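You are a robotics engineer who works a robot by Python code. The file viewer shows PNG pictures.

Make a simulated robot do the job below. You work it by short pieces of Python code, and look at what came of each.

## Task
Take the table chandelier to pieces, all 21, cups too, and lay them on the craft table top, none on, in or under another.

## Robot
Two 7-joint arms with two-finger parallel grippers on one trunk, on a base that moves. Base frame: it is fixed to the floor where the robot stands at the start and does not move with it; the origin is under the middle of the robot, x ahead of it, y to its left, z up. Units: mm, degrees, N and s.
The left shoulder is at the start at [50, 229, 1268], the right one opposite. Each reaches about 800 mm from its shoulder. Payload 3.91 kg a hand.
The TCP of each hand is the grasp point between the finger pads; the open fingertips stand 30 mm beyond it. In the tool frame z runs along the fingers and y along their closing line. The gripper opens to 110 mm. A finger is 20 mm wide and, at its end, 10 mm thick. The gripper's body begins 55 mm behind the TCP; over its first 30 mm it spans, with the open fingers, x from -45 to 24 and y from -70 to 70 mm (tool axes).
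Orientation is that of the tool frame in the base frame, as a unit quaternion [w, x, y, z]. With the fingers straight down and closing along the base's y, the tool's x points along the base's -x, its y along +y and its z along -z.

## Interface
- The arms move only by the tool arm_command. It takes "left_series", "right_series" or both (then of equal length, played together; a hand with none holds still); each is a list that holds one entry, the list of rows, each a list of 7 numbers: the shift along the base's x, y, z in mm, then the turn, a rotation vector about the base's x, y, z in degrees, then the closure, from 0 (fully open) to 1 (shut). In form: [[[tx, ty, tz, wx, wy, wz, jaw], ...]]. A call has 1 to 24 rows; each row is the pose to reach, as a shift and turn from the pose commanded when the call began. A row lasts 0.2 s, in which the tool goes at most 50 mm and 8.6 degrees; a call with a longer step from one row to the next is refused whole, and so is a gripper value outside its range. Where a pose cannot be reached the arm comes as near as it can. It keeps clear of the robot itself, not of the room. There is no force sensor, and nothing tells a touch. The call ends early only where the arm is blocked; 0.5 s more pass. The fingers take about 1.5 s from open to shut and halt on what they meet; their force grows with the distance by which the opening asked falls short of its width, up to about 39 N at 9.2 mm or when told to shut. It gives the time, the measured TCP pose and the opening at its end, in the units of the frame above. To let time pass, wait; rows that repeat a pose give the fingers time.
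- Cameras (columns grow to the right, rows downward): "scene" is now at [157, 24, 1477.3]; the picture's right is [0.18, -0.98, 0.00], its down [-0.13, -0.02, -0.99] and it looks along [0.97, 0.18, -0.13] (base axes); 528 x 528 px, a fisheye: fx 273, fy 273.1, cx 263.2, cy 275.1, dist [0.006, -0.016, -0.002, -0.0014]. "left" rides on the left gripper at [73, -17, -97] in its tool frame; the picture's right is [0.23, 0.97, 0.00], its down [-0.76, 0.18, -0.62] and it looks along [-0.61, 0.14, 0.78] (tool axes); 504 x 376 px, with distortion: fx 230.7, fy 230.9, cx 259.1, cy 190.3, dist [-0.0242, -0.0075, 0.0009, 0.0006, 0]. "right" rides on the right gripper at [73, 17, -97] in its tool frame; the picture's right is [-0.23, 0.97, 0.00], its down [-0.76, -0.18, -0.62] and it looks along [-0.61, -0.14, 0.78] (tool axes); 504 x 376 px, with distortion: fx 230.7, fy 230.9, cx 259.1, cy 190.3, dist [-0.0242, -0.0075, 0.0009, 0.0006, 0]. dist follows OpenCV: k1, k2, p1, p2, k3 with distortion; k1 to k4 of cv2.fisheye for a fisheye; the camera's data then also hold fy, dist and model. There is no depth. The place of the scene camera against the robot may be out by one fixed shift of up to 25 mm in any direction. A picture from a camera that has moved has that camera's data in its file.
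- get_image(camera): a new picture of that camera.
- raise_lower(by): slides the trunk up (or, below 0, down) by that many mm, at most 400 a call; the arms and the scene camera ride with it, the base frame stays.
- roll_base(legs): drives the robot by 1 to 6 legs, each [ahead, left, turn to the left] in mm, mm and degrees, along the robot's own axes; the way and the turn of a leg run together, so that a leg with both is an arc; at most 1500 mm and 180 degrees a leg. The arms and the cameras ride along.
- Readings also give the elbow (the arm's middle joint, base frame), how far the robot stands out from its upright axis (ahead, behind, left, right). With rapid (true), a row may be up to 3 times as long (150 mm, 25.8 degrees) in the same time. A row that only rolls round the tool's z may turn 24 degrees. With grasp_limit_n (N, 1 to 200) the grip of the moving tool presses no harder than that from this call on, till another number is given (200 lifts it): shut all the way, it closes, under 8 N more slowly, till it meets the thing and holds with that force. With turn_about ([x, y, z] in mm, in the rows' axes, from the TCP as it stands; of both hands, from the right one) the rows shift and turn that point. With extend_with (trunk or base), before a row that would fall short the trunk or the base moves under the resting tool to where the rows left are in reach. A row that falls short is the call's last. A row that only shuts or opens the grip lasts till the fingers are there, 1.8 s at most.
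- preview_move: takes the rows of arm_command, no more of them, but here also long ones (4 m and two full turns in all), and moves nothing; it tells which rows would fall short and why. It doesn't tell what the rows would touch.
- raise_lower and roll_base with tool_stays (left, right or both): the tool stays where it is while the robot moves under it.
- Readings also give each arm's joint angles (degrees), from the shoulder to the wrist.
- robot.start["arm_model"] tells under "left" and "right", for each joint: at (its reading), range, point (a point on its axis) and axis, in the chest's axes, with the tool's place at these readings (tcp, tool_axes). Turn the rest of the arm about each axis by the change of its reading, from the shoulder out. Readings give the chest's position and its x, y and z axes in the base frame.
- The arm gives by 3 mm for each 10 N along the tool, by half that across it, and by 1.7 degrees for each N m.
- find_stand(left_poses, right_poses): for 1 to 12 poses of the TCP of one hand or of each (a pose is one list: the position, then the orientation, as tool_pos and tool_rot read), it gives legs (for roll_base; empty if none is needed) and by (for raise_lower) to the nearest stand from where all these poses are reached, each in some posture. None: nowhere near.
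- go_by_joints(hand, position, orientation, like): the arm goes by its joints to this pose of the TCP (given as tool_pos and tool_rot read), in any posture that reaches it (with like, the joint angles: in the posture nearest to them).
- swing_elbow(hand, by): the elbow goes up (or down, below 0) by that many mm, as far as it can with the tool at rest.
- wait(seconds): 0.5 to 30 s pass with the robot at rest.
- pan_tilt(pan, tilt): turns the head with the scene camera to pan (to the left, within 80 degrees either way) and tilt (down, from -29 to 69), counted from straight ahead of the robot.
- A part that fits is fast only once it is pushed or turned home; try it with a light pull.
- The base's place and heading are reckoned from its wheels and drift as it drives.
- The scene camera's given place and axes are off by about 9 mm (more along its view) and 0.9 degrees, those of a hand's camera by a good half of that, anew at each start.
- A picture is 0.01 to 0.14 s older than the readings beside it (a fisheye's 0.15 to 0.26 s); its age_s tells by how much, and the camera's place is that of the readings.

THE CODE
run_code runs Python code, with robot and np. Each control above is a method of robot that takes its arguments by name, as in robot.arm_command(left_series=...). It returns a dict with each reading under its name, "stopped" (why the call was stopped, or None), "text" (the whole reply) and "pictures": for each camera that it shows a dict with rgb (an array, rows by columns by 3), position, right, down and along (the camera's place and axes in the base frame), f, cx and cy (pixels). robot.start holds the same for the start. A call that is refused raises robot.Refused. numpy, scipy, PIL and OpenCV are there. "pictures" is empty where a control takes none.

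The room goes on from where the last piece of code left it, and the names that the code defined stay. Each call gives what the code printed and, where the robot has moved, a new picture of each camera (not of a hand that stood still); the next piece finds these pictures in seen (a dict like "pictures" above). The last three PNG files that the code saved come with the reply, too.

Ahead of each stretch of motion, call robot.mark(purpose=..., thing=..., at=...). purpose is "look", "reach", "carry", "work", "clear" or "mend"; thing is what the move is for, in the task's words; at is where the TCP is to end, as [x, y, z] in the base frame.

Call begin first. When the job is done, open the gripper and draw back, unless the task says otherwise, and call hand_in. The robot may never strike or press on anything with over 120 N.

Request:
begin()

```text
The code runs in /workdir/runs/start0.
time: 0.0
left_tool_pos: [465.3, 61.6, 999.2]
left_tool_rot: [0.0, 0.0, 1.0, 0.0]
left_width: 110.2
left_joint angles: [49.2, 12.0, -48.5, 91.3, 46.2, -114.5, 54.2]
left_elbow: [292.1, 280.3, 1078.6]
right_tool_pos: [343.7, -235.4, 1243.2]
right_tool_rot: [0.001, -0.001, 1.0, 0.001]
right_width: 110.1
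right_joint angles: [-31.2, 125.1, 55.0, 120.7, 124.3, -89.2, 55.3]
right_elbow: [158.4, -473.6, 1424.6]
trunk travel left (down, up): [-488.0, 15.0]
robot x, y, heading: [0.4, 1.3, -0.2]
stands out: [513.0, 295.0, 346.0, 544.0]
chest position: [-0.8, -0.8, 1268.3]
chest axes: [[1.0, 0.0, 0.0], [0.0, 1.0, 0.0], [0.0, 0.0, 1.0]]
head pan, tilt: [10.6, 7.6]
at 0 s; pictures: scene, right, left
```

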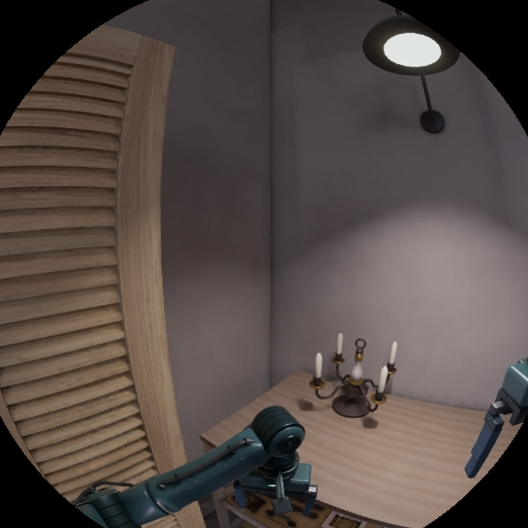

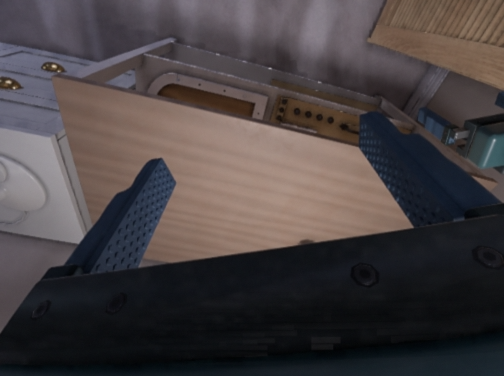

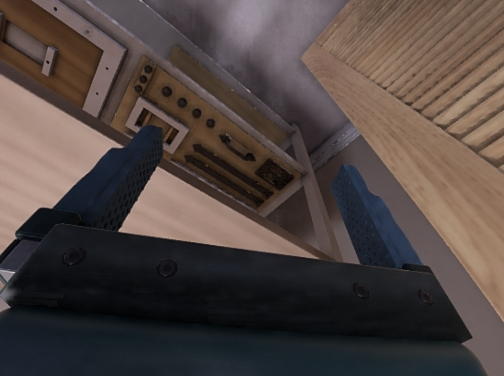

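```python
from PIL import Image
import cv2
print(robot.start.keys())
print(robot.start['arm_model'])
for k,v in robot.start['pictures'].items():
    print(k,{a:b for a,b in v.items() if a!='rgb'})
im=robot.start['pictures']['scene']['rgb']
Image.fromarray(im[310:440,290:420]).resize((1040,1040),Image.BICUBIC).save('a.png')
print([m for m in dir(robot) if not m.startswith('_')])
```

```text
dict_keys(['stopped', 'text', 'time', 'left_tool_pos', 'left_tool_rot', 'left_width', 'left_joint angles', 'left_elbow', 'right_tool_pos', 'right_tool_rot', 'right_width', 'right_joint angles', 'right_elbow', 'trunk travel left (down, up)', 'robot x, y, heading', 'stands out', 'chest position', 'chest axes', 'head pan, tilt', 'pictures', 'arm_model'])
{'left': {'at': [49.24, 11.96, -48.53, 91.34, 46.25, -114.51, 54.18], 'range': [[-66.0, 170.0], [-23.0, 147.0], [-147.0, 147.0], [2.0, 144.0], [-164.0, 164.0], [-115.0, 115.0], [-172.0, 172.0]], 'point': [[50.0, 164.6, 0.0], [50.0, 229.0, 0.0], [118.9, 248.3, -59.4], [290.7, 278.6, -190.0], [356.9, 211.6, -162.8], [465.5, 61.1, -78.1], [465.5, 61.1, -133.1]], 'axis': [[0.0, -1.0, 0.0], [0.6529, 0.0, 0.7574], [-0.741, -0.2072, 0.6387], [-0.3853, -0.6478, -0.6572], [-0.5325, 0.7377, -0.415], [-0.8108, -0.5853, 0.0], [0.0, 0.0001, 1.0]], 'slides': [False, False, False, False, False, False, False], 'tcp': [465.5, 61.1, -268.1], 'tool_axes': [[-1.0, 0.0, 0.0], [0.0, 1.0, -0.0001], [0.0, -0.0001, -1.0]]}, 'right': {'at': [-31.18, 125.07, 54.96, 120.69, 124.31, -89.22, 55.33], 'range': [[-66.0, 170.0], [-23.0, 147.0], [-147.0, 147.0], [2.0, 144.0], [-164.0, 164.0], [-115.0, 115.0], [-172.0, 172.0]], 'point': [[50.0, -164.6, 0.0], [50.0, -229.0, 0.0], [77.7, -305.1, 45.7], [159.0, -473.3, 157.9], [227.3, -403.6, 167.9], [343.3, -235.9, 165.1], [343.3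, -235.9, 110.1]], 'axis': [[0.0, -1.0, 0.0], [-0.8556, 0.0, 0.5177], [0.2975, -0.8184, 0.4916], [-0.4572, 0.3299, 0.8259], [0.5689, 0.8223, -0.0135], [0.8224, -0.569, 0.0001], [0.0001, 0.0, -1.0]], 'slides': [False, False, False, False, False, False, False], 'tcp': [343.3, -235.9, -24.9], 'tool_axes': [[-1.0, 0.0001, -0.0001], [0.0001, 1.0, 0.0], [0.0001, 0.0, -1.0]]}}
scene {'position': array([ 157. ,   24. , 1477.3]), 'right': array([ 0.1847, -0.9828,  0.    ]), 'down': array([-0.1301, -0.0244, -0.9912]), 'along': array([ 0.9741,  0.1831, -0.1324]), 'f': 273.0, 'cx': 263.2, 'cy': 275.1, 'fy': 273.1, 'dist': array([ 0.006 , -0.016 , -0.002 , -0.0014]), 'model': 'fisheye', 'age_s': 0.178}
right {'position': array([ 269.9, -218.6, 1338.3]), 'right': array([2.271e-01, 9.739e-01, 7.000e-04]), 'down': array([ 0.7612, -0.1779,  0.6237]), 'along': array([ 0.6075, -0.1412, -0.7817]), 'f': 230.7, 'cx': 259.1, 'cy': 190.3, 'fy': 230.9, 'dist': array([-0.0242, -0.0075,  0.0009,  0.0006,  0.    ]), 'model': 'radial', 'age_s': 0.045}
left {'position': array([ 390.5,   43.9, 1097.3]), 'right': array([-0.2288,  0.9734,  0.0014]), 'down': array([0.7609, 0.178 , 0.624 ]), 'along': array([ 0.6072,  0.1438, -0.7815]), 'f': 230.7, 'cx': 259.1, 'cy': 190.3, 'fy': 230.9, 'dist': array([-0.0242, -0.0075,  0.0009,  0.0006,  0.    ]), 'model': 'radial', 'age_s': 0.025}
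['Refused', 'start']
at 0 s; pictures: a.png
```

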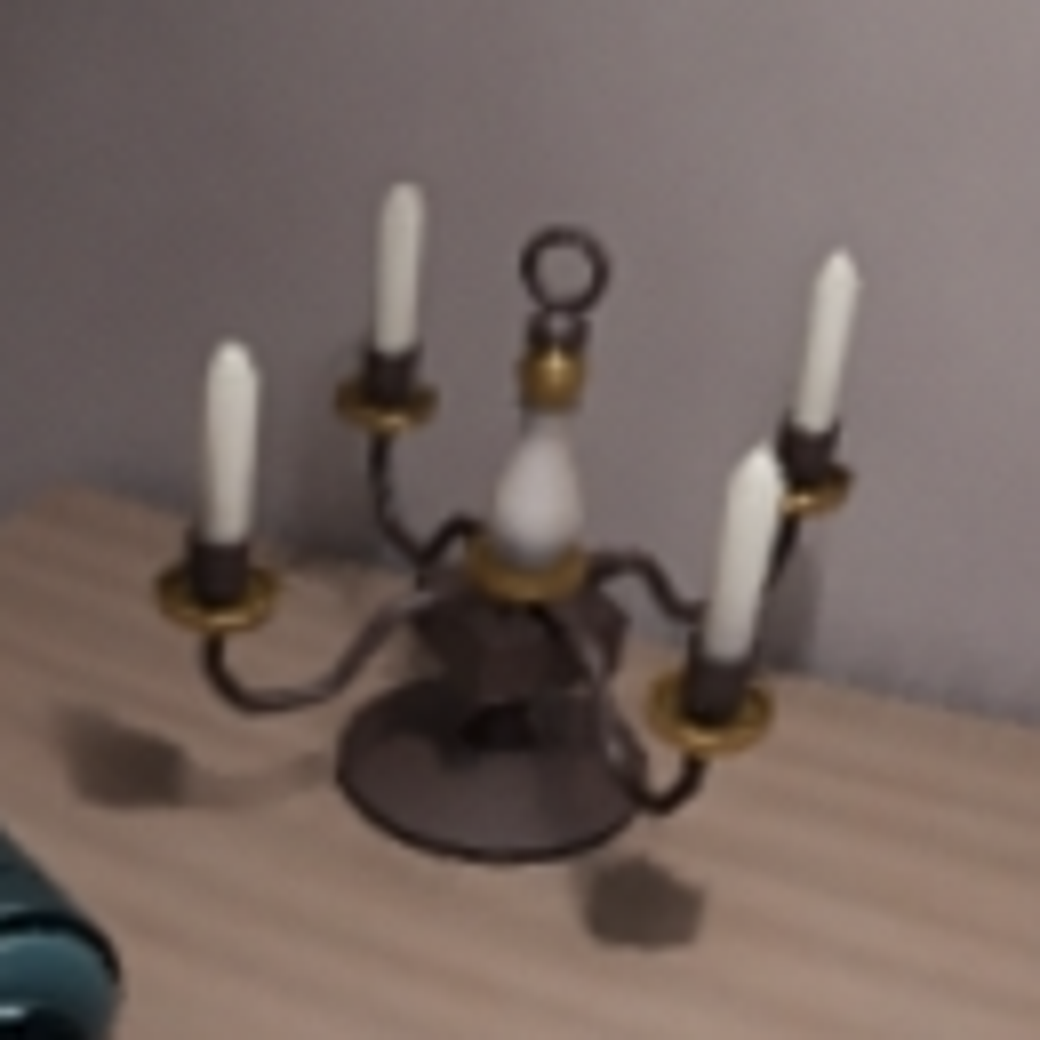

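```python
from scipy.spatial.transform import Rotation as Rot
import pickle, os
np.set_printoptions(precision=1,suppress=True,linewidth=150)
def K(p): return np.array([[p['f'],0,p['cx']],[0,p.get('fy',p['f']),p['cy']],[0,0,1.]])
def Rc(p):
    R=np.array([p['right'],p['down'],p['along']],float)
    u,s,vt=np.linalg.svd(R); return u@vt
def ray(p,uv):
    uv=np.array(uv,float).reshape(-1,1,2)
    if p['model']=='fisheye': n=cv2.fisheye.undistortPoints(uv,K(p),np.array(p['dist'],float))
    else: n=cv2.undistortPoints(uv,K(p),np.array(p['dist'],float))
    n=n.reshape(-1,2); d=np.c_[n,np.ones(len(n))]@Rc(p)
    d/=np.linalg.norm(d,axis=1)[:,None]
    return d[0] if len(d)==1 else d
def proj(p,X):
    X=np.array(X,float).reshape(-1,3); c=(X-p['position'])@Rc(p).T
    if p['model']=='fisheye':
        r=np.hypot(c[:,0],c[:,1]); th=np.arctan2(r,c[:,2]); k=p['dist']
        td=th*(1+k[0]*th**2+k[1]*th**4+k[2]*th**6+k[3]*th**8)
        uv=np.c_[p['f']*td*c[:,0]/r+p['cx'],p['fy']*td*c[:,1]/r+p['cy']]
    else:
        uv=cv2.projectPoints(c,np.zeros(3),np.zeros(3),K(p),np.array(p['dist'],float))[0].reshape(-1,2)
    return uv[0] if len(uv)==1 else uv
def onz(p,uv,z):
    d=ray(p,uv); return p['position']+d*((z-p['position'][2])/d[...,2])[...,None]
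def tri(obs):
    A=np.zeros((3,3));b=np.zeros(3)
    for p,uv in obs:
        d=ray(p,uv);M=np.eye(3)-np.outer(d,d);A+=M;b+=M@p['position']
    X=np.linalg.solve(A,b)
    return X,[np.round(proj(p,X)-np.array(uv),1) for p,uv in obs]
def crop(p,box,s,name,pts=None,grid=10,gamma=1.0):
    x0,y0,x1,y1=box
    im=p['rgb'][y0:y1,x0:x1]
    if gamma!=1: im=(255*(im/255.)**gamma).astype(np.uint8)
    im=np.ascontiguousarray(cv2.resize(im,None,fx=s,fy=s,interpolation=cv2.INTER_CUBIC))
    if grid:
        for x in range((x0//grid+1)*grid,x1,grid):
            X=int((x-x0+.5)*s); cv2.line(im,(X,0),(X,8),(0,255,0),1); cv2.putText(im,str(x),(X-12,20),0,.38,(0,255,0),1)
        for y in range((y0//grid+1)*grid,y1,grid):
            Y=int((y-y0+.5)*s); cv2.line(im,(0,Y),(8,Y),(0,255,0),1); cv2.putText(im,str(y),(10,Y+4),0,.38,(0,255,0),1)
    if pts is not None:
        for u,v in np.array(pts).reshape(-1,2):
            cv2.circle(im,(int((u-x0+.5)*s),int((v-y0+.5)*s)),1,(255,0,0),-1)
    Image.fromarray(im).save(name)
P={'s0':robot.start['pictures']['scene'],'r0':robot.start['pictures']['right'],'l0':robot.start['pictures']['left']}
robot.mark(purpose='look',thing='table chandelier',at=[343.7,-235.4,1243.2])
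r=robot.pan_tilt(pan=-15,tilt=38)
print(r['text'])
```

```text
time: 1.4
left_tool_pos: [465.3, 61.5, 999.2]
left_tool_rot: [0.0, 0.0, 1.0, 0.0]
left_width: 110.2
left_joint angles: [49.2, 12.0, -48.5, 91.3, 46.2, -114.5, 54.2]
left_elbow: [292.1, 280.3, 1078.6]
right_tool_pos: [343.8, -235.4, 1243.2]
right_tool_rot: [0.001, -0.001, 1.0, 0.001]
right_width: 110.1
right_joint angles: [-31.2, 125.1, 55.0, 120.7, 124.3, -89.2, 55.3]
right_elbow: [158.4, -473.6, 1424.6]
trunk travel left (down, up): [-488.0, 15.0]
robot x, y, heading: [0.4, 1.3, -0.2]
stands out: [513.0, 295.0, 346.0, 544.0]
chest position: [-0.8, -0.8, 1268.3]
chest axes: [[1.0, 0.0, 0.0], [0.0, 1.0, 0.0], [0.0, 0.0, 1.0]]
head pan, tilt: [-15.0, 38.0]
at 1 s; pictures: scene
```

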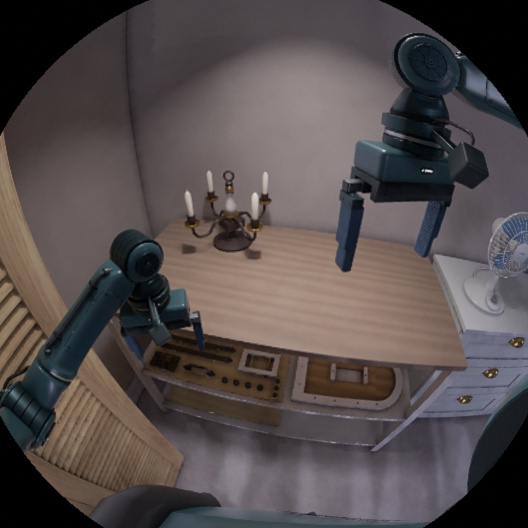

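```python
P['s1']=seen['scene']; print({a:b for a,b in P['s1'].items() if a!='rgb'})
crop(P['s1'],(100,150,528,470),3,'a.png',grid=20)
crop(P['r0'],(0,0,504,376),2.5,'b.png',grid=20)
crop(P['s1'],(170,160,290,270),9,'c.png',grid=10)
```

```text
{'position': array([ 141.4,  -30. , 1410.5]), 'right': array([-0.3, -1. ,  0. ]), 'down': array([-0.6,  0.2, -0.8]), 'along': array([ 0.8, -0.2, -0.6]), 'f': 273.0, 'cx': 263.2, 'cy': 275.1, 'fy': 273.1, 'dist': array([ 0., -0., -0., -0.]), 'model': 'fisheye', 'age_s': 0.16}
at 1 s; pictures: a.png, b.png, c.png
```

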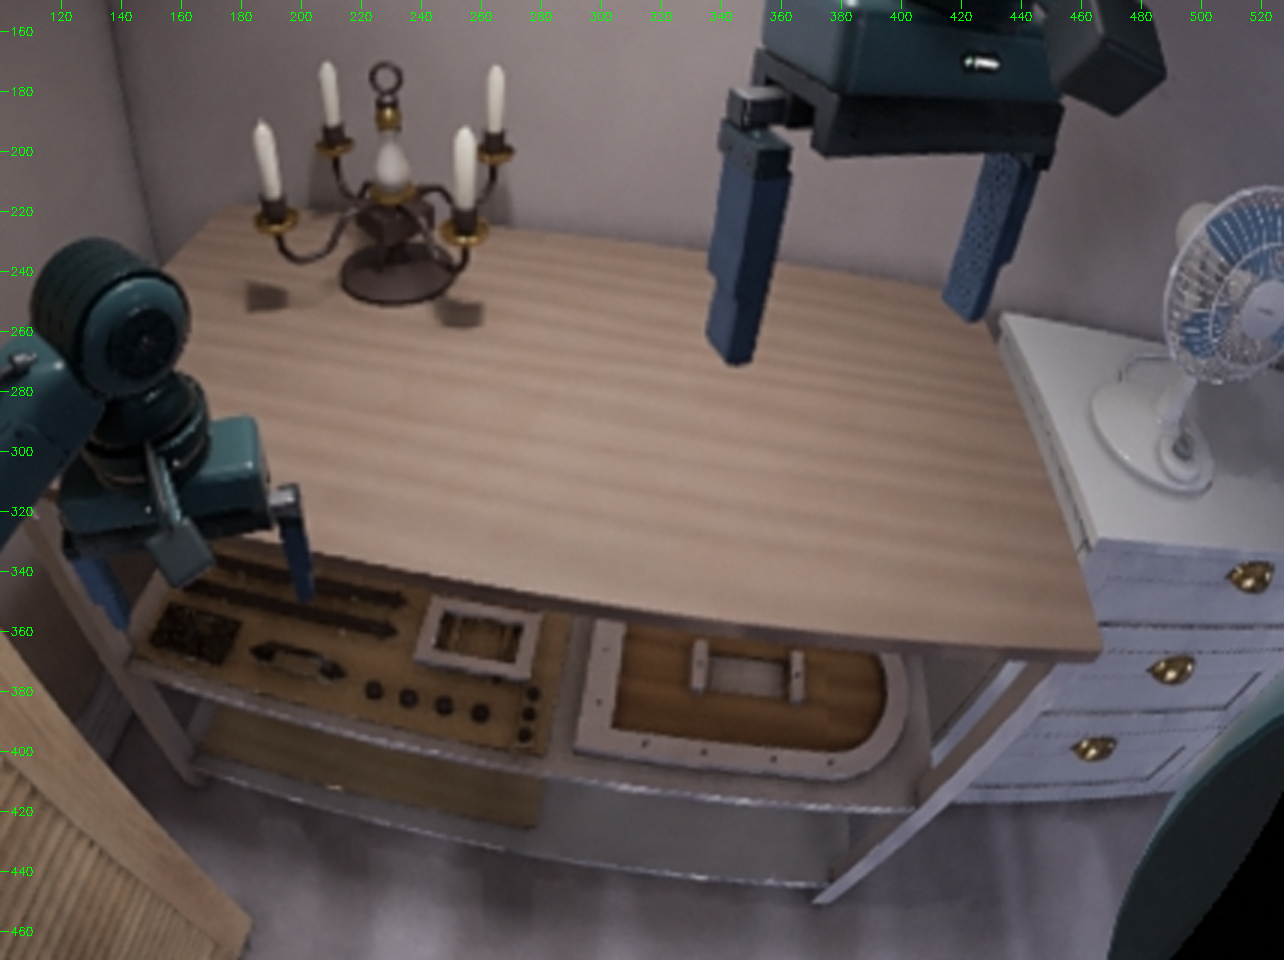

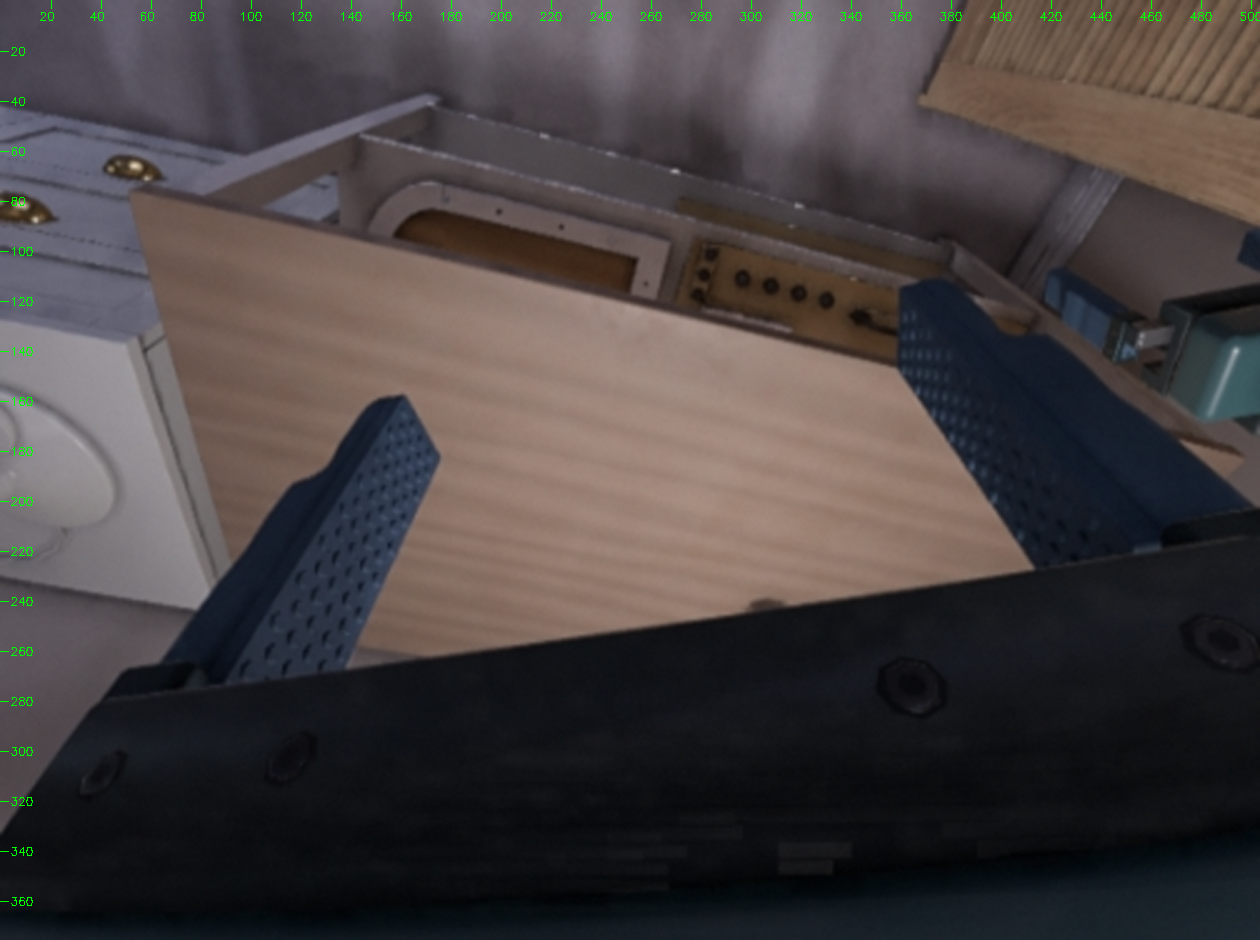

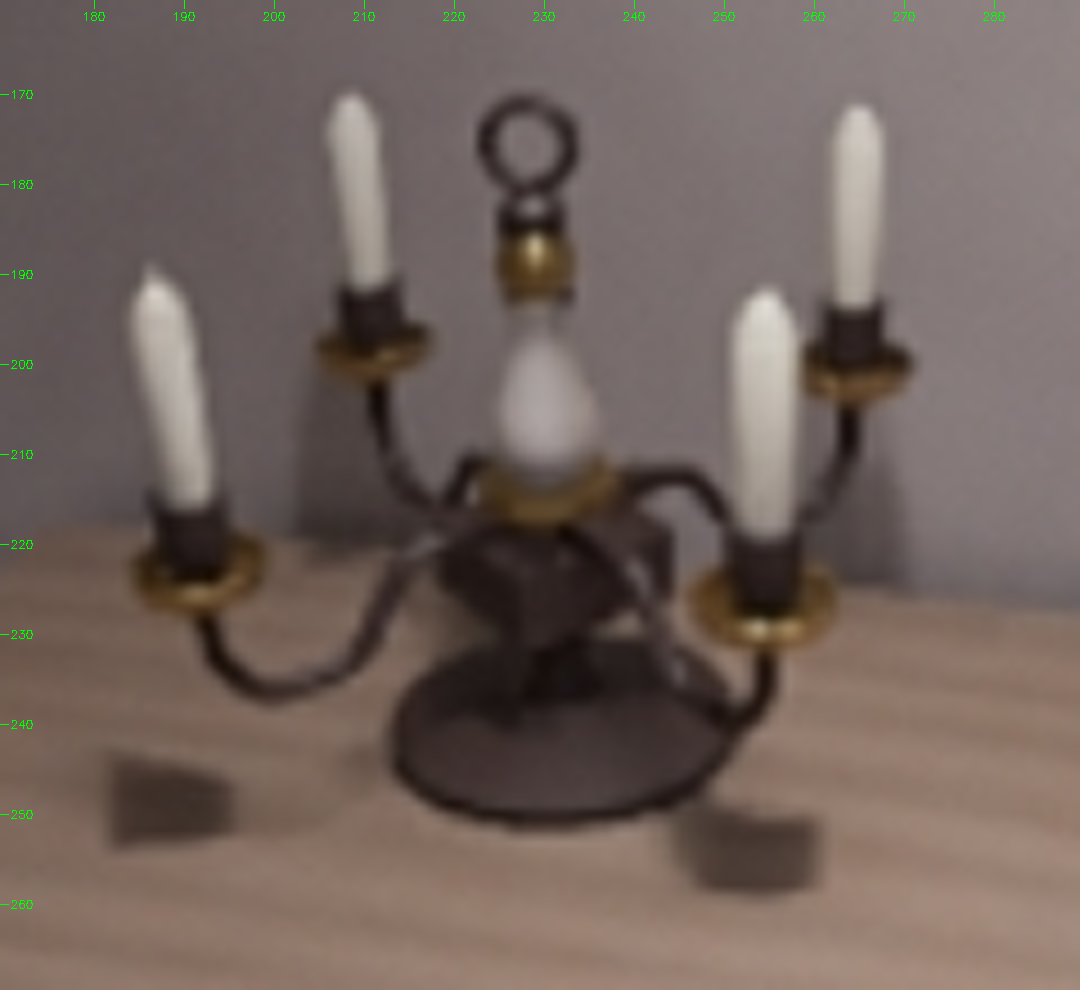

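```python
print(tri([(P['s1'],(466.5,366)),(P['r0'],(52.5,77))]))
print(tri([(P['s0'],(201,435)),(P['r0'],(497,181))]))
print('leg',onz(P['s1'],(372,450),0), onz(P['r0'],(173,38),0))
print('screen foot',onz(P['s1'],(183,458),0), onz(P['r0'],(367,40),0),onz(P['l0'],(302,55),0))
for a,b in [((290+565/8,310+272/8),(228.2,175.6)),((290+232/8,310+342/8),(186.6,190)),((290+765/8,310+443/8),(254.7,191.5))]:
    print(tri([(P['s0'],np.array(a)-.5),(P['s1'],b)]))
for z in (750,800,850):
    print(z,[onz(P['s1'],u,z) for u in [(466.5,366),(173,218),(430,258),(232,241),(213,242),(251,241)]],onz(P['s0'],(201,435),z))
```

```text
(array([ 272. , -593.3,  908.4]), [array([-0.2,  0. ]), array([-0.4, -0.1])])
(array([796.2, 353.9, 841.3]), [array([-0.7,  4.6]), array([1.9, 5.6])])
leg [ 318.3 -661.     0. ] [ 279.8 -655.5    0. ]
screen foot [548.3 278.2   0. ] [504.5 275.5   0. ] [498.2 254.7   0. ]
(array([1001.1, -141.4, 1146.2]), [array([ 0.5, -0.3]), array([-0.5,  0.4])])
(array([ 963.2,   -3.6, 1127.8]), [array([ 0.5, -0.3]), array([-0.5,  0.4])])
(array([ 872.2, -199.1, 1129.8]), [array([ 0.5, -0.3]), array([-0.4,  0.3])])
750 [array([ 312.9, -771.8,  750. ]), array([1609.7,  115.4,  750. ]), array([  877. , -1085.5,   750. ]), array([1249.6, -174. ,  750. ]), array([1266.1,  -84.8,  750. ]), array([1225.2, -260.8,  750. ])] [914.8 409.1 750. ]
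800 [array([ 299.9, -715.7,  800. ]), array([1498.5,  104.3,  800. ]), array([  821.4, -1005.6,   800. ]), array([1165.7, -163.1,  800. ]), array([1181. ,  -80.7,  800. ]), array([1143.1, -243.4,  800. ])] [862.7 382.6 800. ]
850 [array([ 286.9, -659.5,  850. ]), array([1387.4,   93.3,  850. ]), array([ 765.7, -925.7,  850. ]), array([1081.8, -152.2,  850. ]), array([1095.8,  -76.5,  850. ]), array([1061.1, -225.9,  850. ])] [810.6 356.2 850. ]
at 1 s; pictures: none, as the robot has not moved
```

```python
crop(P['l0'],(0,0,504,376),2.5,'a.png',grid=20)
crop(P['s0'],(180,320,528,528),3.5,'b.png',grid=20)
```

```text
at 1 s; pictures: a.png, b.png
```

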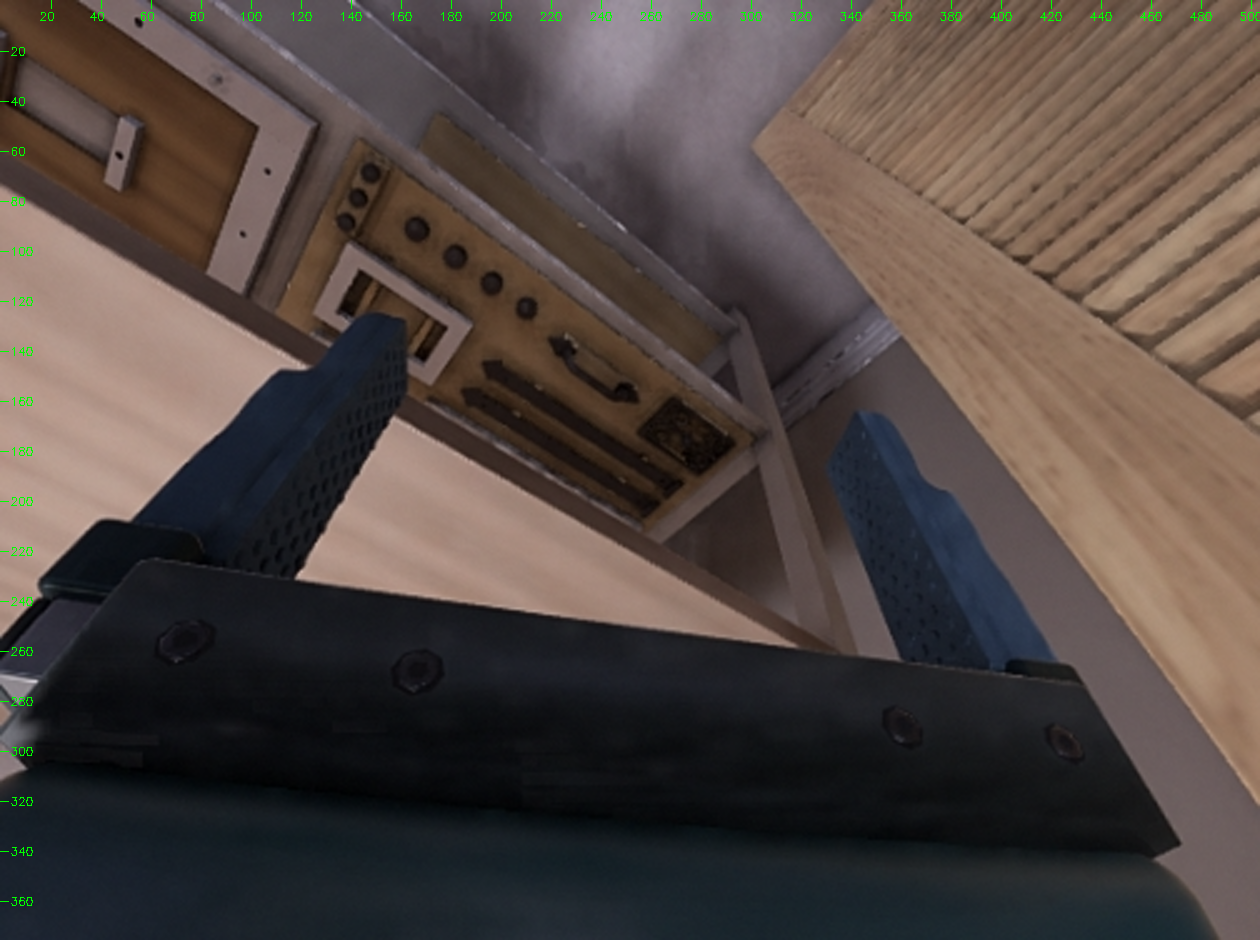

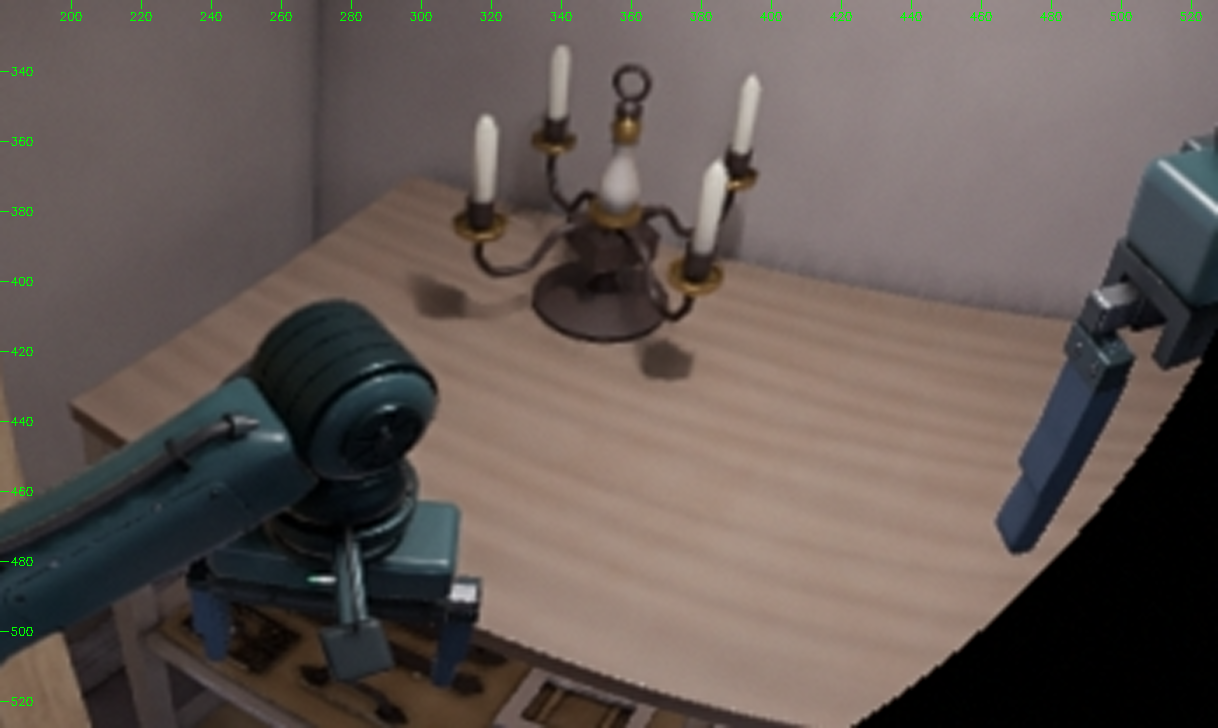

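```python
from scipy.optimize import least_squares
E={'l0':[(0,73.5),(100,134),(160,166.5),(320,257)],'r0':[(52.5,77),(200,108),(358,146)],'s1':[(466.5,366),(400,362),(300,348),(206,333)],'s0':[(200,435),(330,505),(400,526)]}
def res(x):
    n=np.array([np.cos(x[0]),np.sin(x[0])]); o=[]
    for k,v in E.items():
        X=onz(P[k],v,x[2]); o+=list(X[:,:2]@n-x[1])
    return o
s=least_squares(res,[-.5,500,880]); print(np.degrees(s.x[0]),s.x,s.fun)
n=np.array([np.cos(s.x[0]),np.sin(s.x[0])]); t=np.array([-n[1],n[0]]); z=s.x[2]
for k,u in [('s1',(466.5,366)),('r0',(52.5,77)),('s1',(173,218)),('s1',(430,258)),('s0',(200,435)),('s0',(297,370)),('s1',(232,241.5)),('s1',(213,242)),('s1',(251,241))]:
    X=onz(P[k],u,z); print(k,u,X,round(X[:2]@n),round(X[:2]@t))
for X in [(500,262),(318,-661),(280,-655)]: print(X,X@n,X@t)
X=onz(P['s1'],(164,411),0);print(X,X[:2]@n,X[:2]@t)
```

```text
-26.644481341731396 [ -0.5 528.4 874.4] [-15.5 -13.8 -16.7 -20.   -5.8  -7.4  -4.6   5.8   9.6  19.9  17.5  17.1   8.5   5.4]
s1 (466.5, 366) [ 280.6 -632.1  874.4] 534 -439
r0 (52.5, 77) [ 272.5 -622.3  874.4] 523 -434
s1 (173, 218) [1333.2   88.   874.4] 1152 677
s1 (430, 258) [ 738.5 -886.8  874.4] 1058 -461
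s0 (200, 435) [784.1 346.3 874.4] 546 661
s0 (297, 370) [1319.4   81.2  874.4] 1143 664
s1 (232, 241.5) [1037.2 -146.3  874.4] 993 334
s1 (213, 242) [1054.3  -74.5  874.4] 976 406
s1 (251, 241) [1021.1 -217.4  874.4] 1010 264
(500, 262) 329.40845679366043 458.40382698317336
(318, -661) 580.6579359178933 -448.1979043408969
(280, -655) 544.0025758063144 -459.87628501162686
[841.5 354.5   0. ] 593.1510190291934 694.1904129239164
at 1 s; pictures: none, as the robot has not moved
```

```python
crop(P['s1'],(60,400,528,528),2.7,'a.png',grid=20,gamma=0.6)
print('screen',onz(P['l0'],[(300,58),(345,0)],0),onz(P['r0'],[(367,40),(384,0)],0))
for z in (0,200,350): print(z,onz(P['s1'],[(150,486),(215,495),(220,505),(310,513),(263,511)],z))
for z in (1000,1020):
    X=onz(P['s1'],[(191,223),(254.5,227),(265,200.5),(211,198.5)],z); print(z,X, X.mean(0), X[:,:2]@n, X[:,:2]@t)
```

```text
screen [[510.8 250.3   0. ]
 [285.1 349.6   0. ]] [[504.5 275.5   0. ]
 [355.8 347.8   0. ]]
0 [[ 405.7  474.5    0. ]
 [ 325.   155.1    0. ]
 [ 268.1  143.1    0. ]
 [ 117.1 -245.9    0. ]
 [ 194.6  -43.3    0. ]]
200 [[ 368.3  402.9  200. ]
 [ 299.   128.9  200. ]
 [ 250.1  118.6  200. ]
 [ 120.5 -215.3  200. ]
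 [ 187.   -41.4  200. ]]
350 [[ 340.1  349.3  350. ]
 [ 279.4  109.2  350. ]
 [ 236.7  100.2  350. ]
 [ 123.1 -192.3  350. ]
 [ 181.4  -40.   350. ]]
1000 [[ 989.5   -3.8 1000. ]
 [ 897.6 -203.8 1000. ]
 [1104.2 -295.2 1000. ]
 [1190.9  -92.1 1000. ]] [1045.6 -148.7 1000. ] [ 886.2  893.6 1119.4 1105.8] [440.4 220.4 231.3 451.8]
1020 [[ 948.2   -5.1 1020. ]
 [ 860.7 -195.3 1020. ]
 [1057.3 -282.3 1020. ]
 [1139.8  -89.1 1020. ]] [1001.5 -142.9 1020. ] [ 849.8  856.9 1071.6 1058.7] [420.7 211.4 221.8 431.5]
at 1 s; pictures: a.png
```

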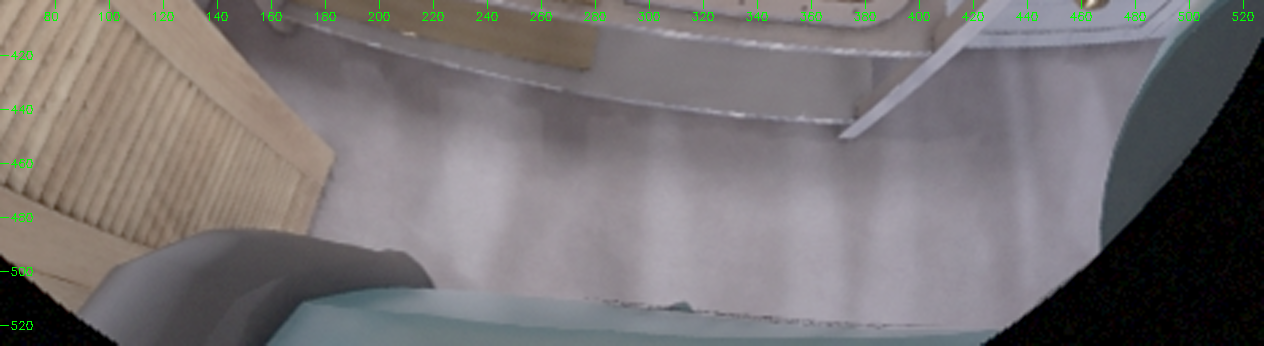

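```python
robot.mark(purpose='reach',thing='table chandelier',at=[680,-295,999])
r=robot.roll_base(legs=[[262,-83,-26.5]])
print(r['text'])
P['s2']=robot.get_image(camera='scene')['pictures']['scene']
```

```text
time: 7.9
left_tool_pos: [682.5, -263.0, 1000.0]
left_tool_rot: [0.0, 0.208, 0.978, 0.0]
left_width: 110.2
left_joint angles: [49.2, 12.0, -48.5, 91.3, 46.2, -114.5, 54.2]
left_elbow: [608.9, 6.0, 1079.2]
right_tool_pos: [448.2, -485.7, 1242.8]
right_tool_rot: [-0.001, 0.209, 0.978, 0.0]
right_width: 110.1
right_joint angles: [-31.2, 125.1, 55.0, 120.7, 124.3, -89.2, 55.3]
right_elbow: [185.5, -628.8, 1425.3]
trunk travel left (down, up): [-488.0, 15.0]
robot x, y, heading: [230.1, -132.7, -24.0]
stands out: [513.0, 295.0, 346.0, 544.0]
chest position: [231.6, -129.3, 1268.2]
chest axes: [[0.9136, -0.4066, 0.0], [0.4066, 0.9136, 0.0], [0.0, 0.0, 1.0]]
head pan, tilt: [-15.0, 38.0]
stopped in leg 1: the robot was blocked (the scanner: something stands in the base's way); the commanded pose is now the measured one
at 8 s; pictures: scene, right, left
```

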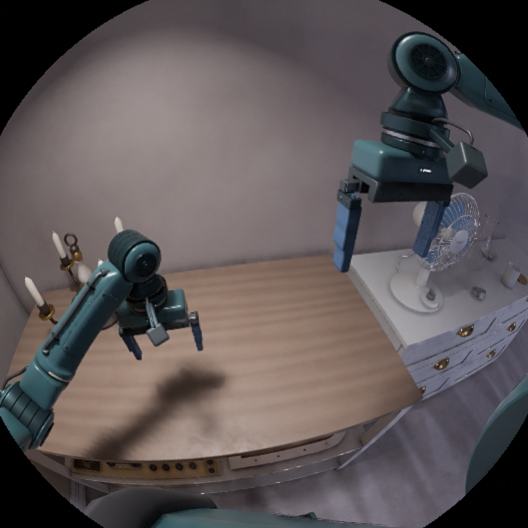

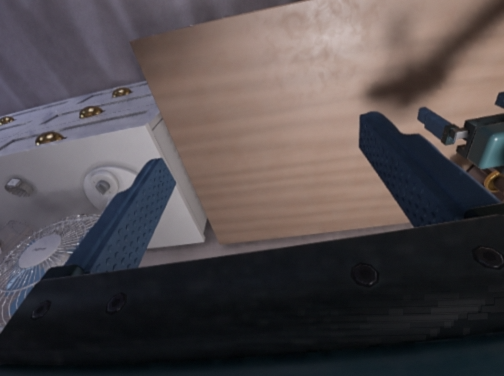

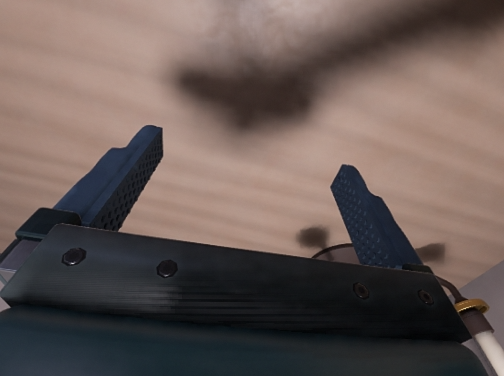

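```python
R0=r
P['r2']=seen['right'];P['l2']=seen['left']
crop(P['s2'],(0,200,480,500),2.7,'a.png',grid=20)
crop(P['r2'],(80,0,340,270),4,'b.png',grid=20)
crop(P['l2'],(280,200,504,376),5,'c.png',grid=20)
```

```text
at 8 s; pictures: a.png, b.png, c.png
```

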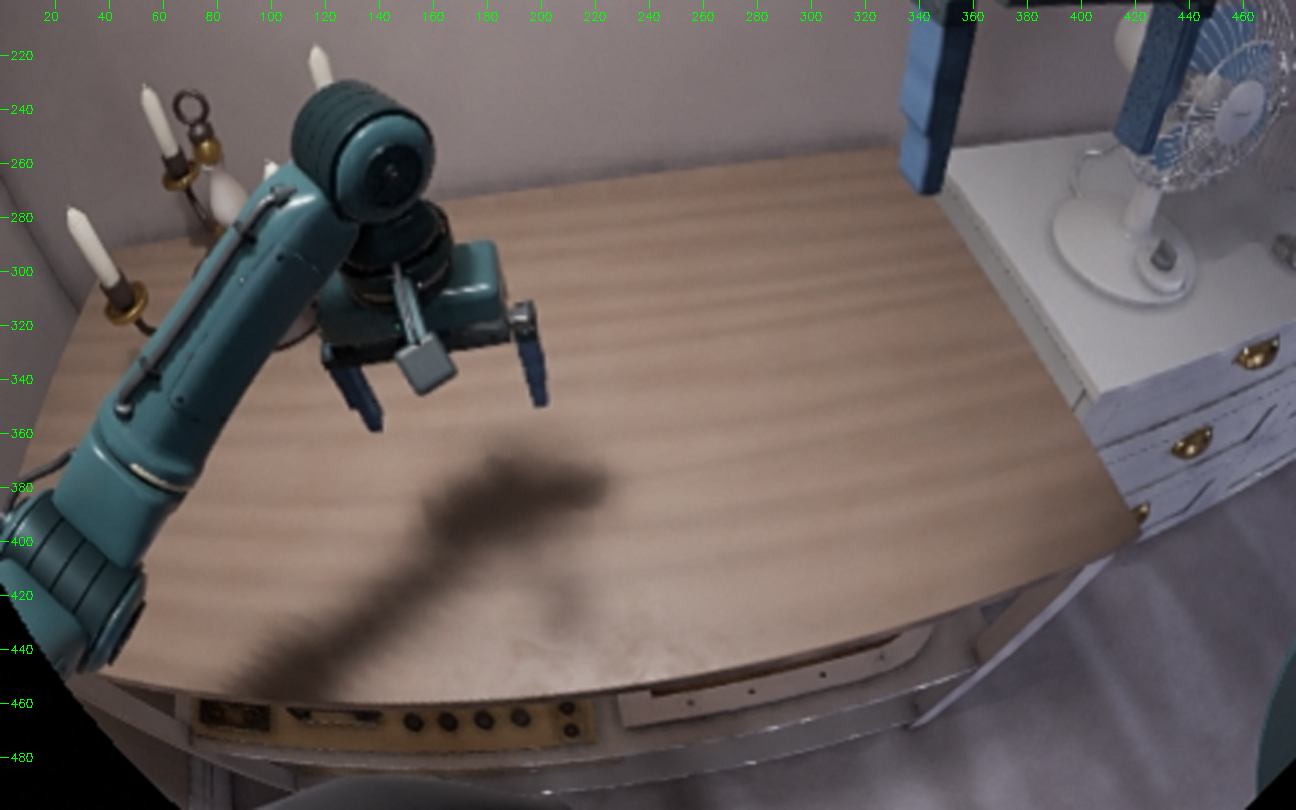

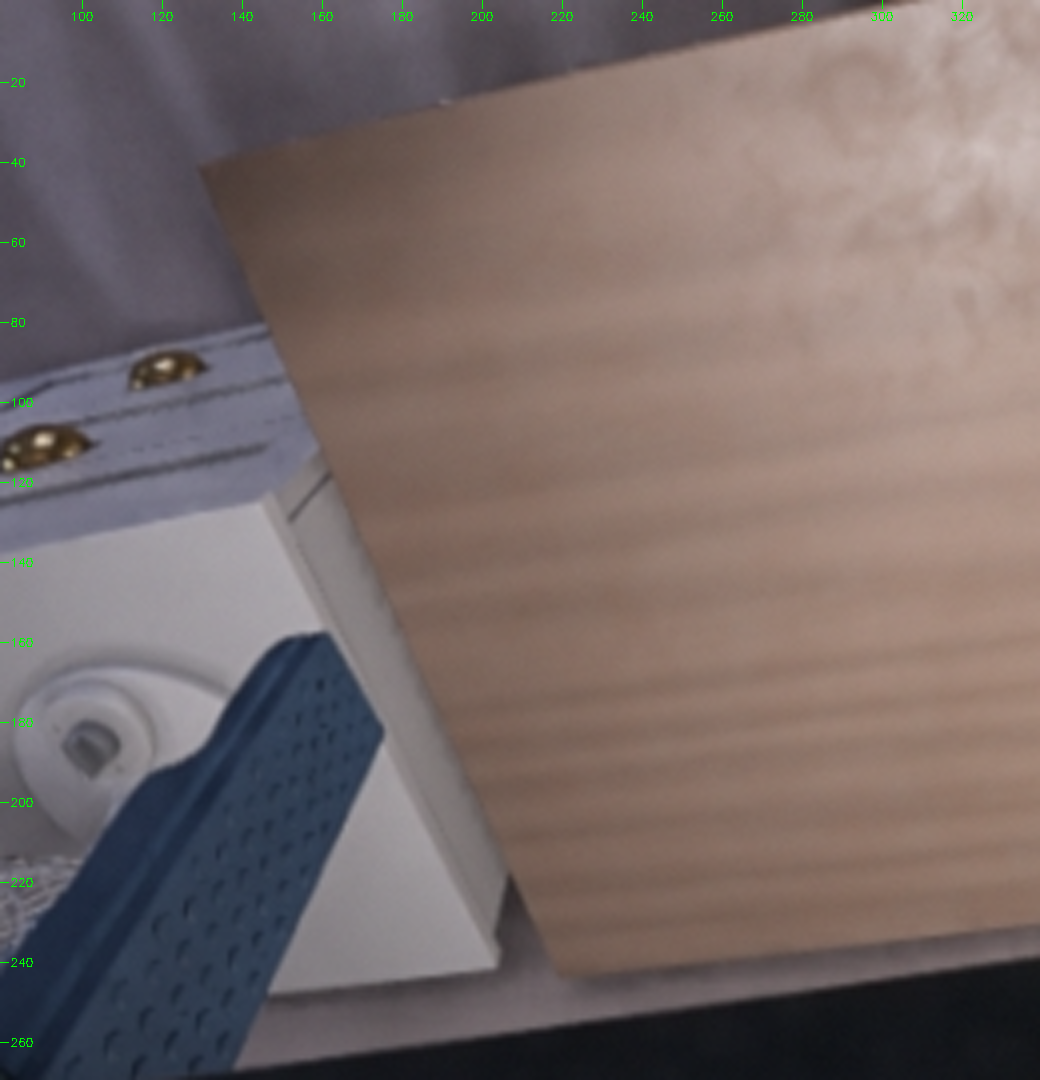

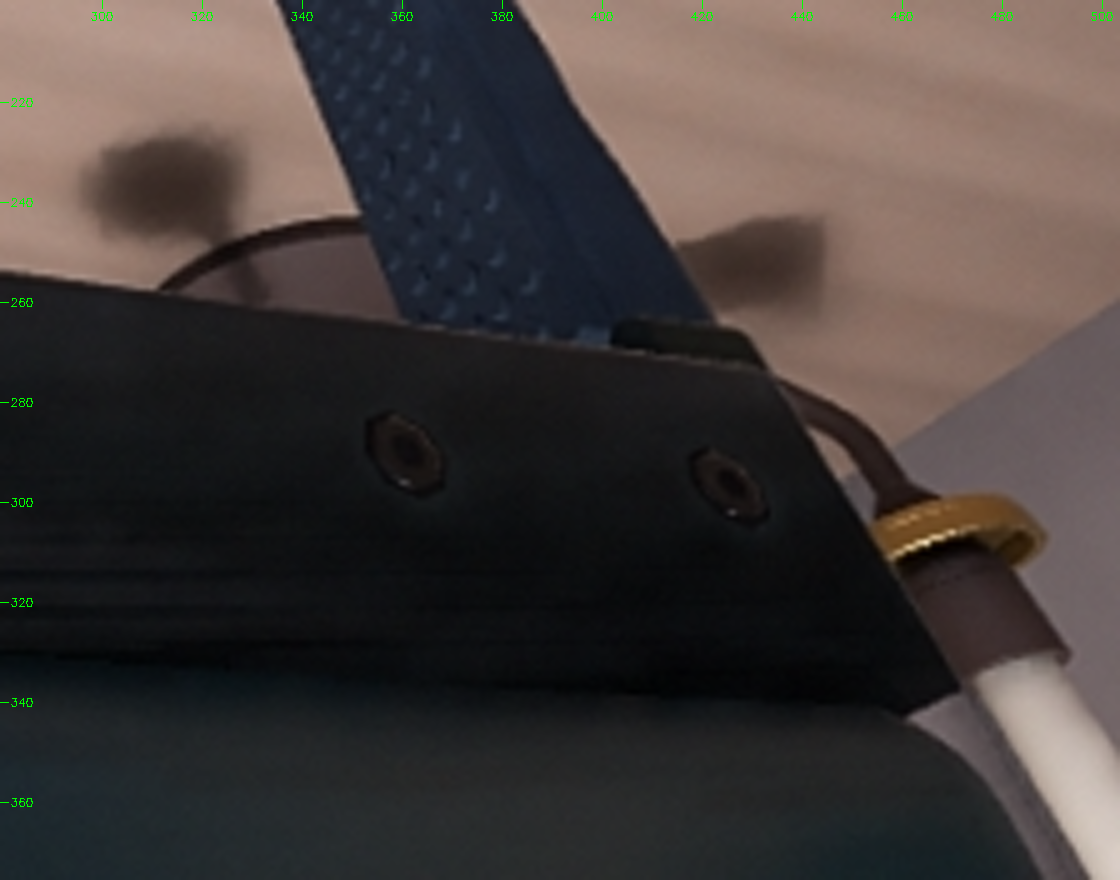

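```python
HW=np.radians(-24.0); OW=np.array([231.6,-129.3,0])
RW=Rot.from_euler('z',HW).as_matrix()
def toW(X): return (np.array(X,float)-OW)@RW
def toB(X): return np.array(X,float)@RW.T+OW
def T(obs):
    X,e=tri([(P[k],uv) for k,uv in obs]); return toW(X),np.array(e).ravel()
print('corner',T([('r0',(52.5,77)),('r2',(129.3,41.5))]),T([('s1',(466.5,366)),('s2',(421,396))]))
print('corner',T([('r0',(52.5,77)),('r2',(129.3,41.5)),('s1',(466.5,366)),('s2',(421,396))]))
print('ring',T([('s0',(360,343.5)),('s1',(228.2,175.6)),('s2',(70,239))]))
print('FL',T([('s0',(318.5,352.3)),('s1',(186.6,190)),('s2',(26,276.5))]))
print('FR',T([('s0',(385,365)),('s1',(254.7,191.5)),('s2',(99,258.5))]))
print('BL',T([('s0',(340,332.5)),('s1',(208.5,170)),('s2',(53,231))]))
print('BR',T([('s0',(394.5,341)),('s1',(265,171)),('s2',(116.5,216))]))
print('panFL',T([('s0',(316.5,383.5)),('s1',(191,223)),('s2',(45.5,311.5)),('l2',(470,308))]))
print('shadowFR',T([('s0',(369.7,422)),('s1',(253,254.5)),('l2',(312.5,237))]))
print('shadowFL',T([('s0',(305.5,404.5)),('s1',(188.5,249)),('l2',(432,252))]))
print(toW(onz(P['r2'],[(129.3,41.5),(219.5,243.5),(310,0)],860)))
AM=robot.start['arm_model']
def fk(h,q,full=False):
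    m=AM[h]; R=np.eye(3); p=np.zeros(3); pts=[];axs=[]
    for i in range(7):
        a=np.array(m['axis'][i]);a=a/np.linalg.norm(a);c=np.array(m['point'][i])
        pts.append(R@c+p);axs.append(R@a)
        Ri=Rot.from_rotvec(a*np.radians(q[i]-m['at'][i])).as_matrix()
        p=R@(c-Ri@c)+p; R=R@Ri
    X=R@np.array(m['tcp'])+p; A=R@np.array(m['tool_axes']).T
    return (X,A,np.array(pts),np.array(axs)) if full else (X,A)
def ik(h,X,A,q0,chestz=1268,w=0.02):
    lo,hi=np.array(AM[h]['range']).T; X=np.array(X,float)-[0,0,chestz]; q0=np.clip(np.array(q0,float),lo+1,hi-1)
    def f(q):
        x,a=fk(h,q); return np.r_[x-X,200*Rot.from_matrix(a@A.T).as_rotvec(),w*(q-q0)]
    s=least_squares(f,q0,bounds=(lo,hi),max_nfev=60)
    return s.x,np.linalg.norm(s.fun[:6])
def ori(pitch,yaw,roll=0):
    # fingers down tilted forward by pitch, heading yaw, roll about tool z (0: camera toward robot/below)
    return Rot.from_euler('z',yaw,degrees=True).as_matrix()@Rot.from_euler('y',-pitch,degrees=True).as_matrix()@np.diag([-1.,1,-1])@Rot.from_euler('z',roll,degrees=True).as_matrix()
print(fk('left',r['left_joint angles']),toW(r['left_tool_pos']))
```

```text
corner (array([ 258.4, -476.4,  818.8]), array([ 0.7,  0.4, -0.8, -0.3])) (array([ 284. , -483.6,  824. ]), array([-0.5,  0.1,  0.6, -0.2]))
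corner (array([ 262.7, -459.2,  849.9]), array([-0.5,  7.7,  1.1,  1.5, -0.4,  1.1,  2.3,  5.2]))
ring (array([ 757.3,  314.9, 1129.7]), array([ 0.3, -1.2,  0. ,  0.6,  0. ,  0.8]))
FL (array([ 654.3,  428.4, 1111.8]), array([ 0.3, -0.8,  0.1,  0.9, -0.3, -0. ]))
FR (array([ 651.3,  203. , 1115.2]), array([ 0.2, -1.4, -0.1,  0.4,  0.4,  1.3]))
BL (array([ 870.5,  428.1, 1117.3]), array([ 0.3, -1.2, -0.1,  0.4,  0.2,  1. ]))
BR (array([ 870.5,  205.1, 1117.2]), array([ 0.4, -1.3, -0.1,  0.5,  0.1,  1. ]))
panFL (array([678.7, 444.1, 965.3]), array([-1.8,  1.4, -0.3,  3.6,  2.7,  2.1,  4.5, 19.2]))
shadowFR (array([696.5, 218.5, 841.6]), array([ 0.4,  2.5,  0.9,  2.9,  4.1, 11.4]))
shadowFL (array([705.5, 485. , 832.5]), array([ 0.1,  3. ,  0.1,  3.5,  3.9, 13.1]))
[[ 260.2 -455.   860. ]
 [ 831.5 -481.9  860. ]
 [ 276.4 -135.1  860. ]]
(array([ 465.7,   61.6, -268.5]), array([[-1., -0., -0.],
       [-0.,  1.,  0.],
       [ 0.,  0., -1.]])) [ 466.3   61.3 1000. ]
at 8 s; pictures: none, as the robot has not moved
```

```python
from scipy.spatial.transform import Slerp
def q2R(q): return Rot.from_quat([q[1],q[2],q[3],q[0]]).as_matrix()
def R2q(R): q=Rot.from_matrix(R).as_quat(); return [q[3],q[0],q[1],q[2]]
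def meas(r,h): return toW(r[h+'_tool_pos']),RW.T@q2R(r[h+'_tool_rot'])
CMD={h:[*meas(R0,h),0.0] for h in ('left','right')}
LAST=R0
def J(w): return float(np.clip(1-w/110.,0,1))
def wp(p=None,R=None,w=None,v=42,r=0,av=8.0): return dict(p=p,R=R,w=w,v=v,r=r,av=av)
def plan(h,wps,acc=16):
    p,R,j=CMD[h]; Ps=[np.array(p,float)];Rs=[R];Js=[j]
    for a in wps:
        Ps.append(Ps[-1] if a['p'] is None else np.array(a['p'],float)); Rs.append(Rs[-1] if a['R'] is None else a['R']); Js.append(Js[-1] if a['w'] is None else J(a['w']))
    m=len(wps); N=200; s=np.linspace(0,m,m*N+1)
    pos=np.array([np.interp(s,np.arange(m+1),np.array(Ps)[:,k]) for k in range(3)]).T
    for i in range(1,m):
        rr=wps[i-1]['r']; L0=np.linalg.norm(Ps[i]-Ps[i-1]);L1=np.linalg.norm(Ps[i+1]-Ps[i])
        if rr>0 and L0>1 and L1>1:
            a=min(rr/L0,.5);b=min(rr/L1,.5); A=Ps[i]+(Ps[i-1]-Ps[i])*a;B=Ps[i]+(Ps[i+1]-Ps[i])*b
            k=(s>=i-a)&(s<=i+b); u=np.where(s[k]<i,(s[k]-i+a)/a*.5,.5+(s[k]-i)/b*.5)[:,None]
            pos[k]=(1-u)**2*A+2*u*(1-u)*Ps[i]+u**2*B
    sl=Slerp(np.arange(m+1),Rot.from_matrix(np.array(Rs))); rot=sl(s); jaw=np.interp(s,np.arange(m+1),Js)
    dp=np.linalg.norm(np.diff(pos,axis=0),axis=1); da=np.degrees((rot[1:]*rot[:-1].inv()).magnitude())
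    seg=np.minimum((s[:-1]+1e-9).astype(int),m-1); vm=np.array([wps[i]['v'] for i in seg],float); av=np.array([wps[i]['av'] for i in seg],float)
    ds=np.maximum(np.maximum(dp,da*4),1e-4)
    dt=np.maximum.reduce([dp/vm,da/av,np.abs(np.diff(jaw))/.14,np.full(len(dp),1e-6)]); v=ds/dt
    v0=acc*.6; v[0]=min(v[0],v0); v[-1]=min(v[-1],v0)
    for i in range(1,len(v)): v[i]=min(v[i],np.sqrt(v[i-1]**2+2*acc*ds[i]))
    for i in range(len(v)-2,-1,-1): v[i]=min(v[i],np.sqrt(v[i+1]**2+2*acc*ds[i]))
    tt=np.r_[0,np.cumsum(np.maximum(ds/v,dt))]; nr=max(1,int(np.ceil(tt[-1]-1e-6)))
    si=np.interp(np.arange(1,nr+1)*tt[-1]/nr,tt,s); si[-1]=m
    return [[np.array([np.interp(x,s,pos[:,k]) for k in range(3)]),sl(x).as_matrix(),float(np.interp(x,s,jaw))] for x in si]
def rows(h,seq):
    p,R,j=CMD[h]
    return [[[*map(float,RW@(a-p)),*map(float,RW@np.degrees(Rot.from_matrix(b@R.T).as_rotvec())),float(np.clip(c,0,1))] for a,b,c in seq]]
def show(r,hs=('left','right')):
    for h in hs:
        p,R=meas(r,h)
        print(h,'W',p,'err',p-CMD[h][0],'rot err',np.degrees(Rot.from_matrix(R@CMD[h][1].T).as_rotvec()),'w',r[h+'_width'],'q',np.array(r[h+'_joint angles']).round(),'elb',toW(r[h+'_elbow']).round())
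    print('t',r['time'],'chest',r['chest position'][2],'stopped',r['stopped'])
def run(seqs,quiet=False,**kw):
    global LAST
    n=max(len(v) for v in seqs.values()); seqs={h:v+[v[-1]]*(n-len(v)) for h,v in seqs.items()}
    k=int(np.ceil(n/24)); c=int(np.ceil(n/k))
    for i in range(0,n,c):
        r=robot.arm_command(**{h+'_series':rows(h,v[i:i+c]) for h,v in seqs.items()},**kw); LAST=r
        for h,v in seqs.items(): CMD[h]=list(v[min(i+c,n)-1])
        if r['stopped']:
            show(r,seqs.keys()); print(r['text'][-500:])
            for h in seqs: CMD[h][:2]=meas(r,h)
            raise RuntimeError('stopped')
    if not quiet: show(r,seqs.keys())
    return r
def go(h,*wps,**kw): return run({h:plan(h,list(wps))},**kw)
def prev(h,*wps):
    seq=plan(h,list(wps)); print(len(seq),'rows')
    if len(seq)>24: seq=[seq[int(i)] for i in np.linspace(0,len(seq)-1,24)]
    print(robot.preview_move(**{h+'_series':rows(h,seq)})['text'])
def mark(p,t,at): robot.mark(purpose=p,thing=t,at=[float(x) for x in toB(at)])
def pic(cam,name=None):
    p=dict(robot.get_image(camera=cam)['pictures'][cam]); 
    if cam!='scene': p['tool']=meas(LAST,cam)
    p['head']=LAST['head pan, tilt']
    if name: P[name]=p
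    return p
prev('left',wp([530,315,1110],ori(42,5)))
for pit in (42,60,75):
    print(pit,ik('left',[760,315,1110],ori(pit,7),R0['left_joint angles']))
```

```text
9 rows
every row is in reach
42 (array([ 75. ,  21.1, -45.7,  39. ,  38.8, -60.8,  17.3]), np.float64(0.02855305092930275))
60 (array([ 64.1,  28.3, -46. ,  57.4,  25.6, -47. ,  32.3]), np.float64(0.01408947365263724))
75 (array([ 56.8,  29.6, -44.1,  62.3,   4.8, -34. ,  48.5]), np.float64(0.018893295045421928))
at 8 s; pictures: scene
```

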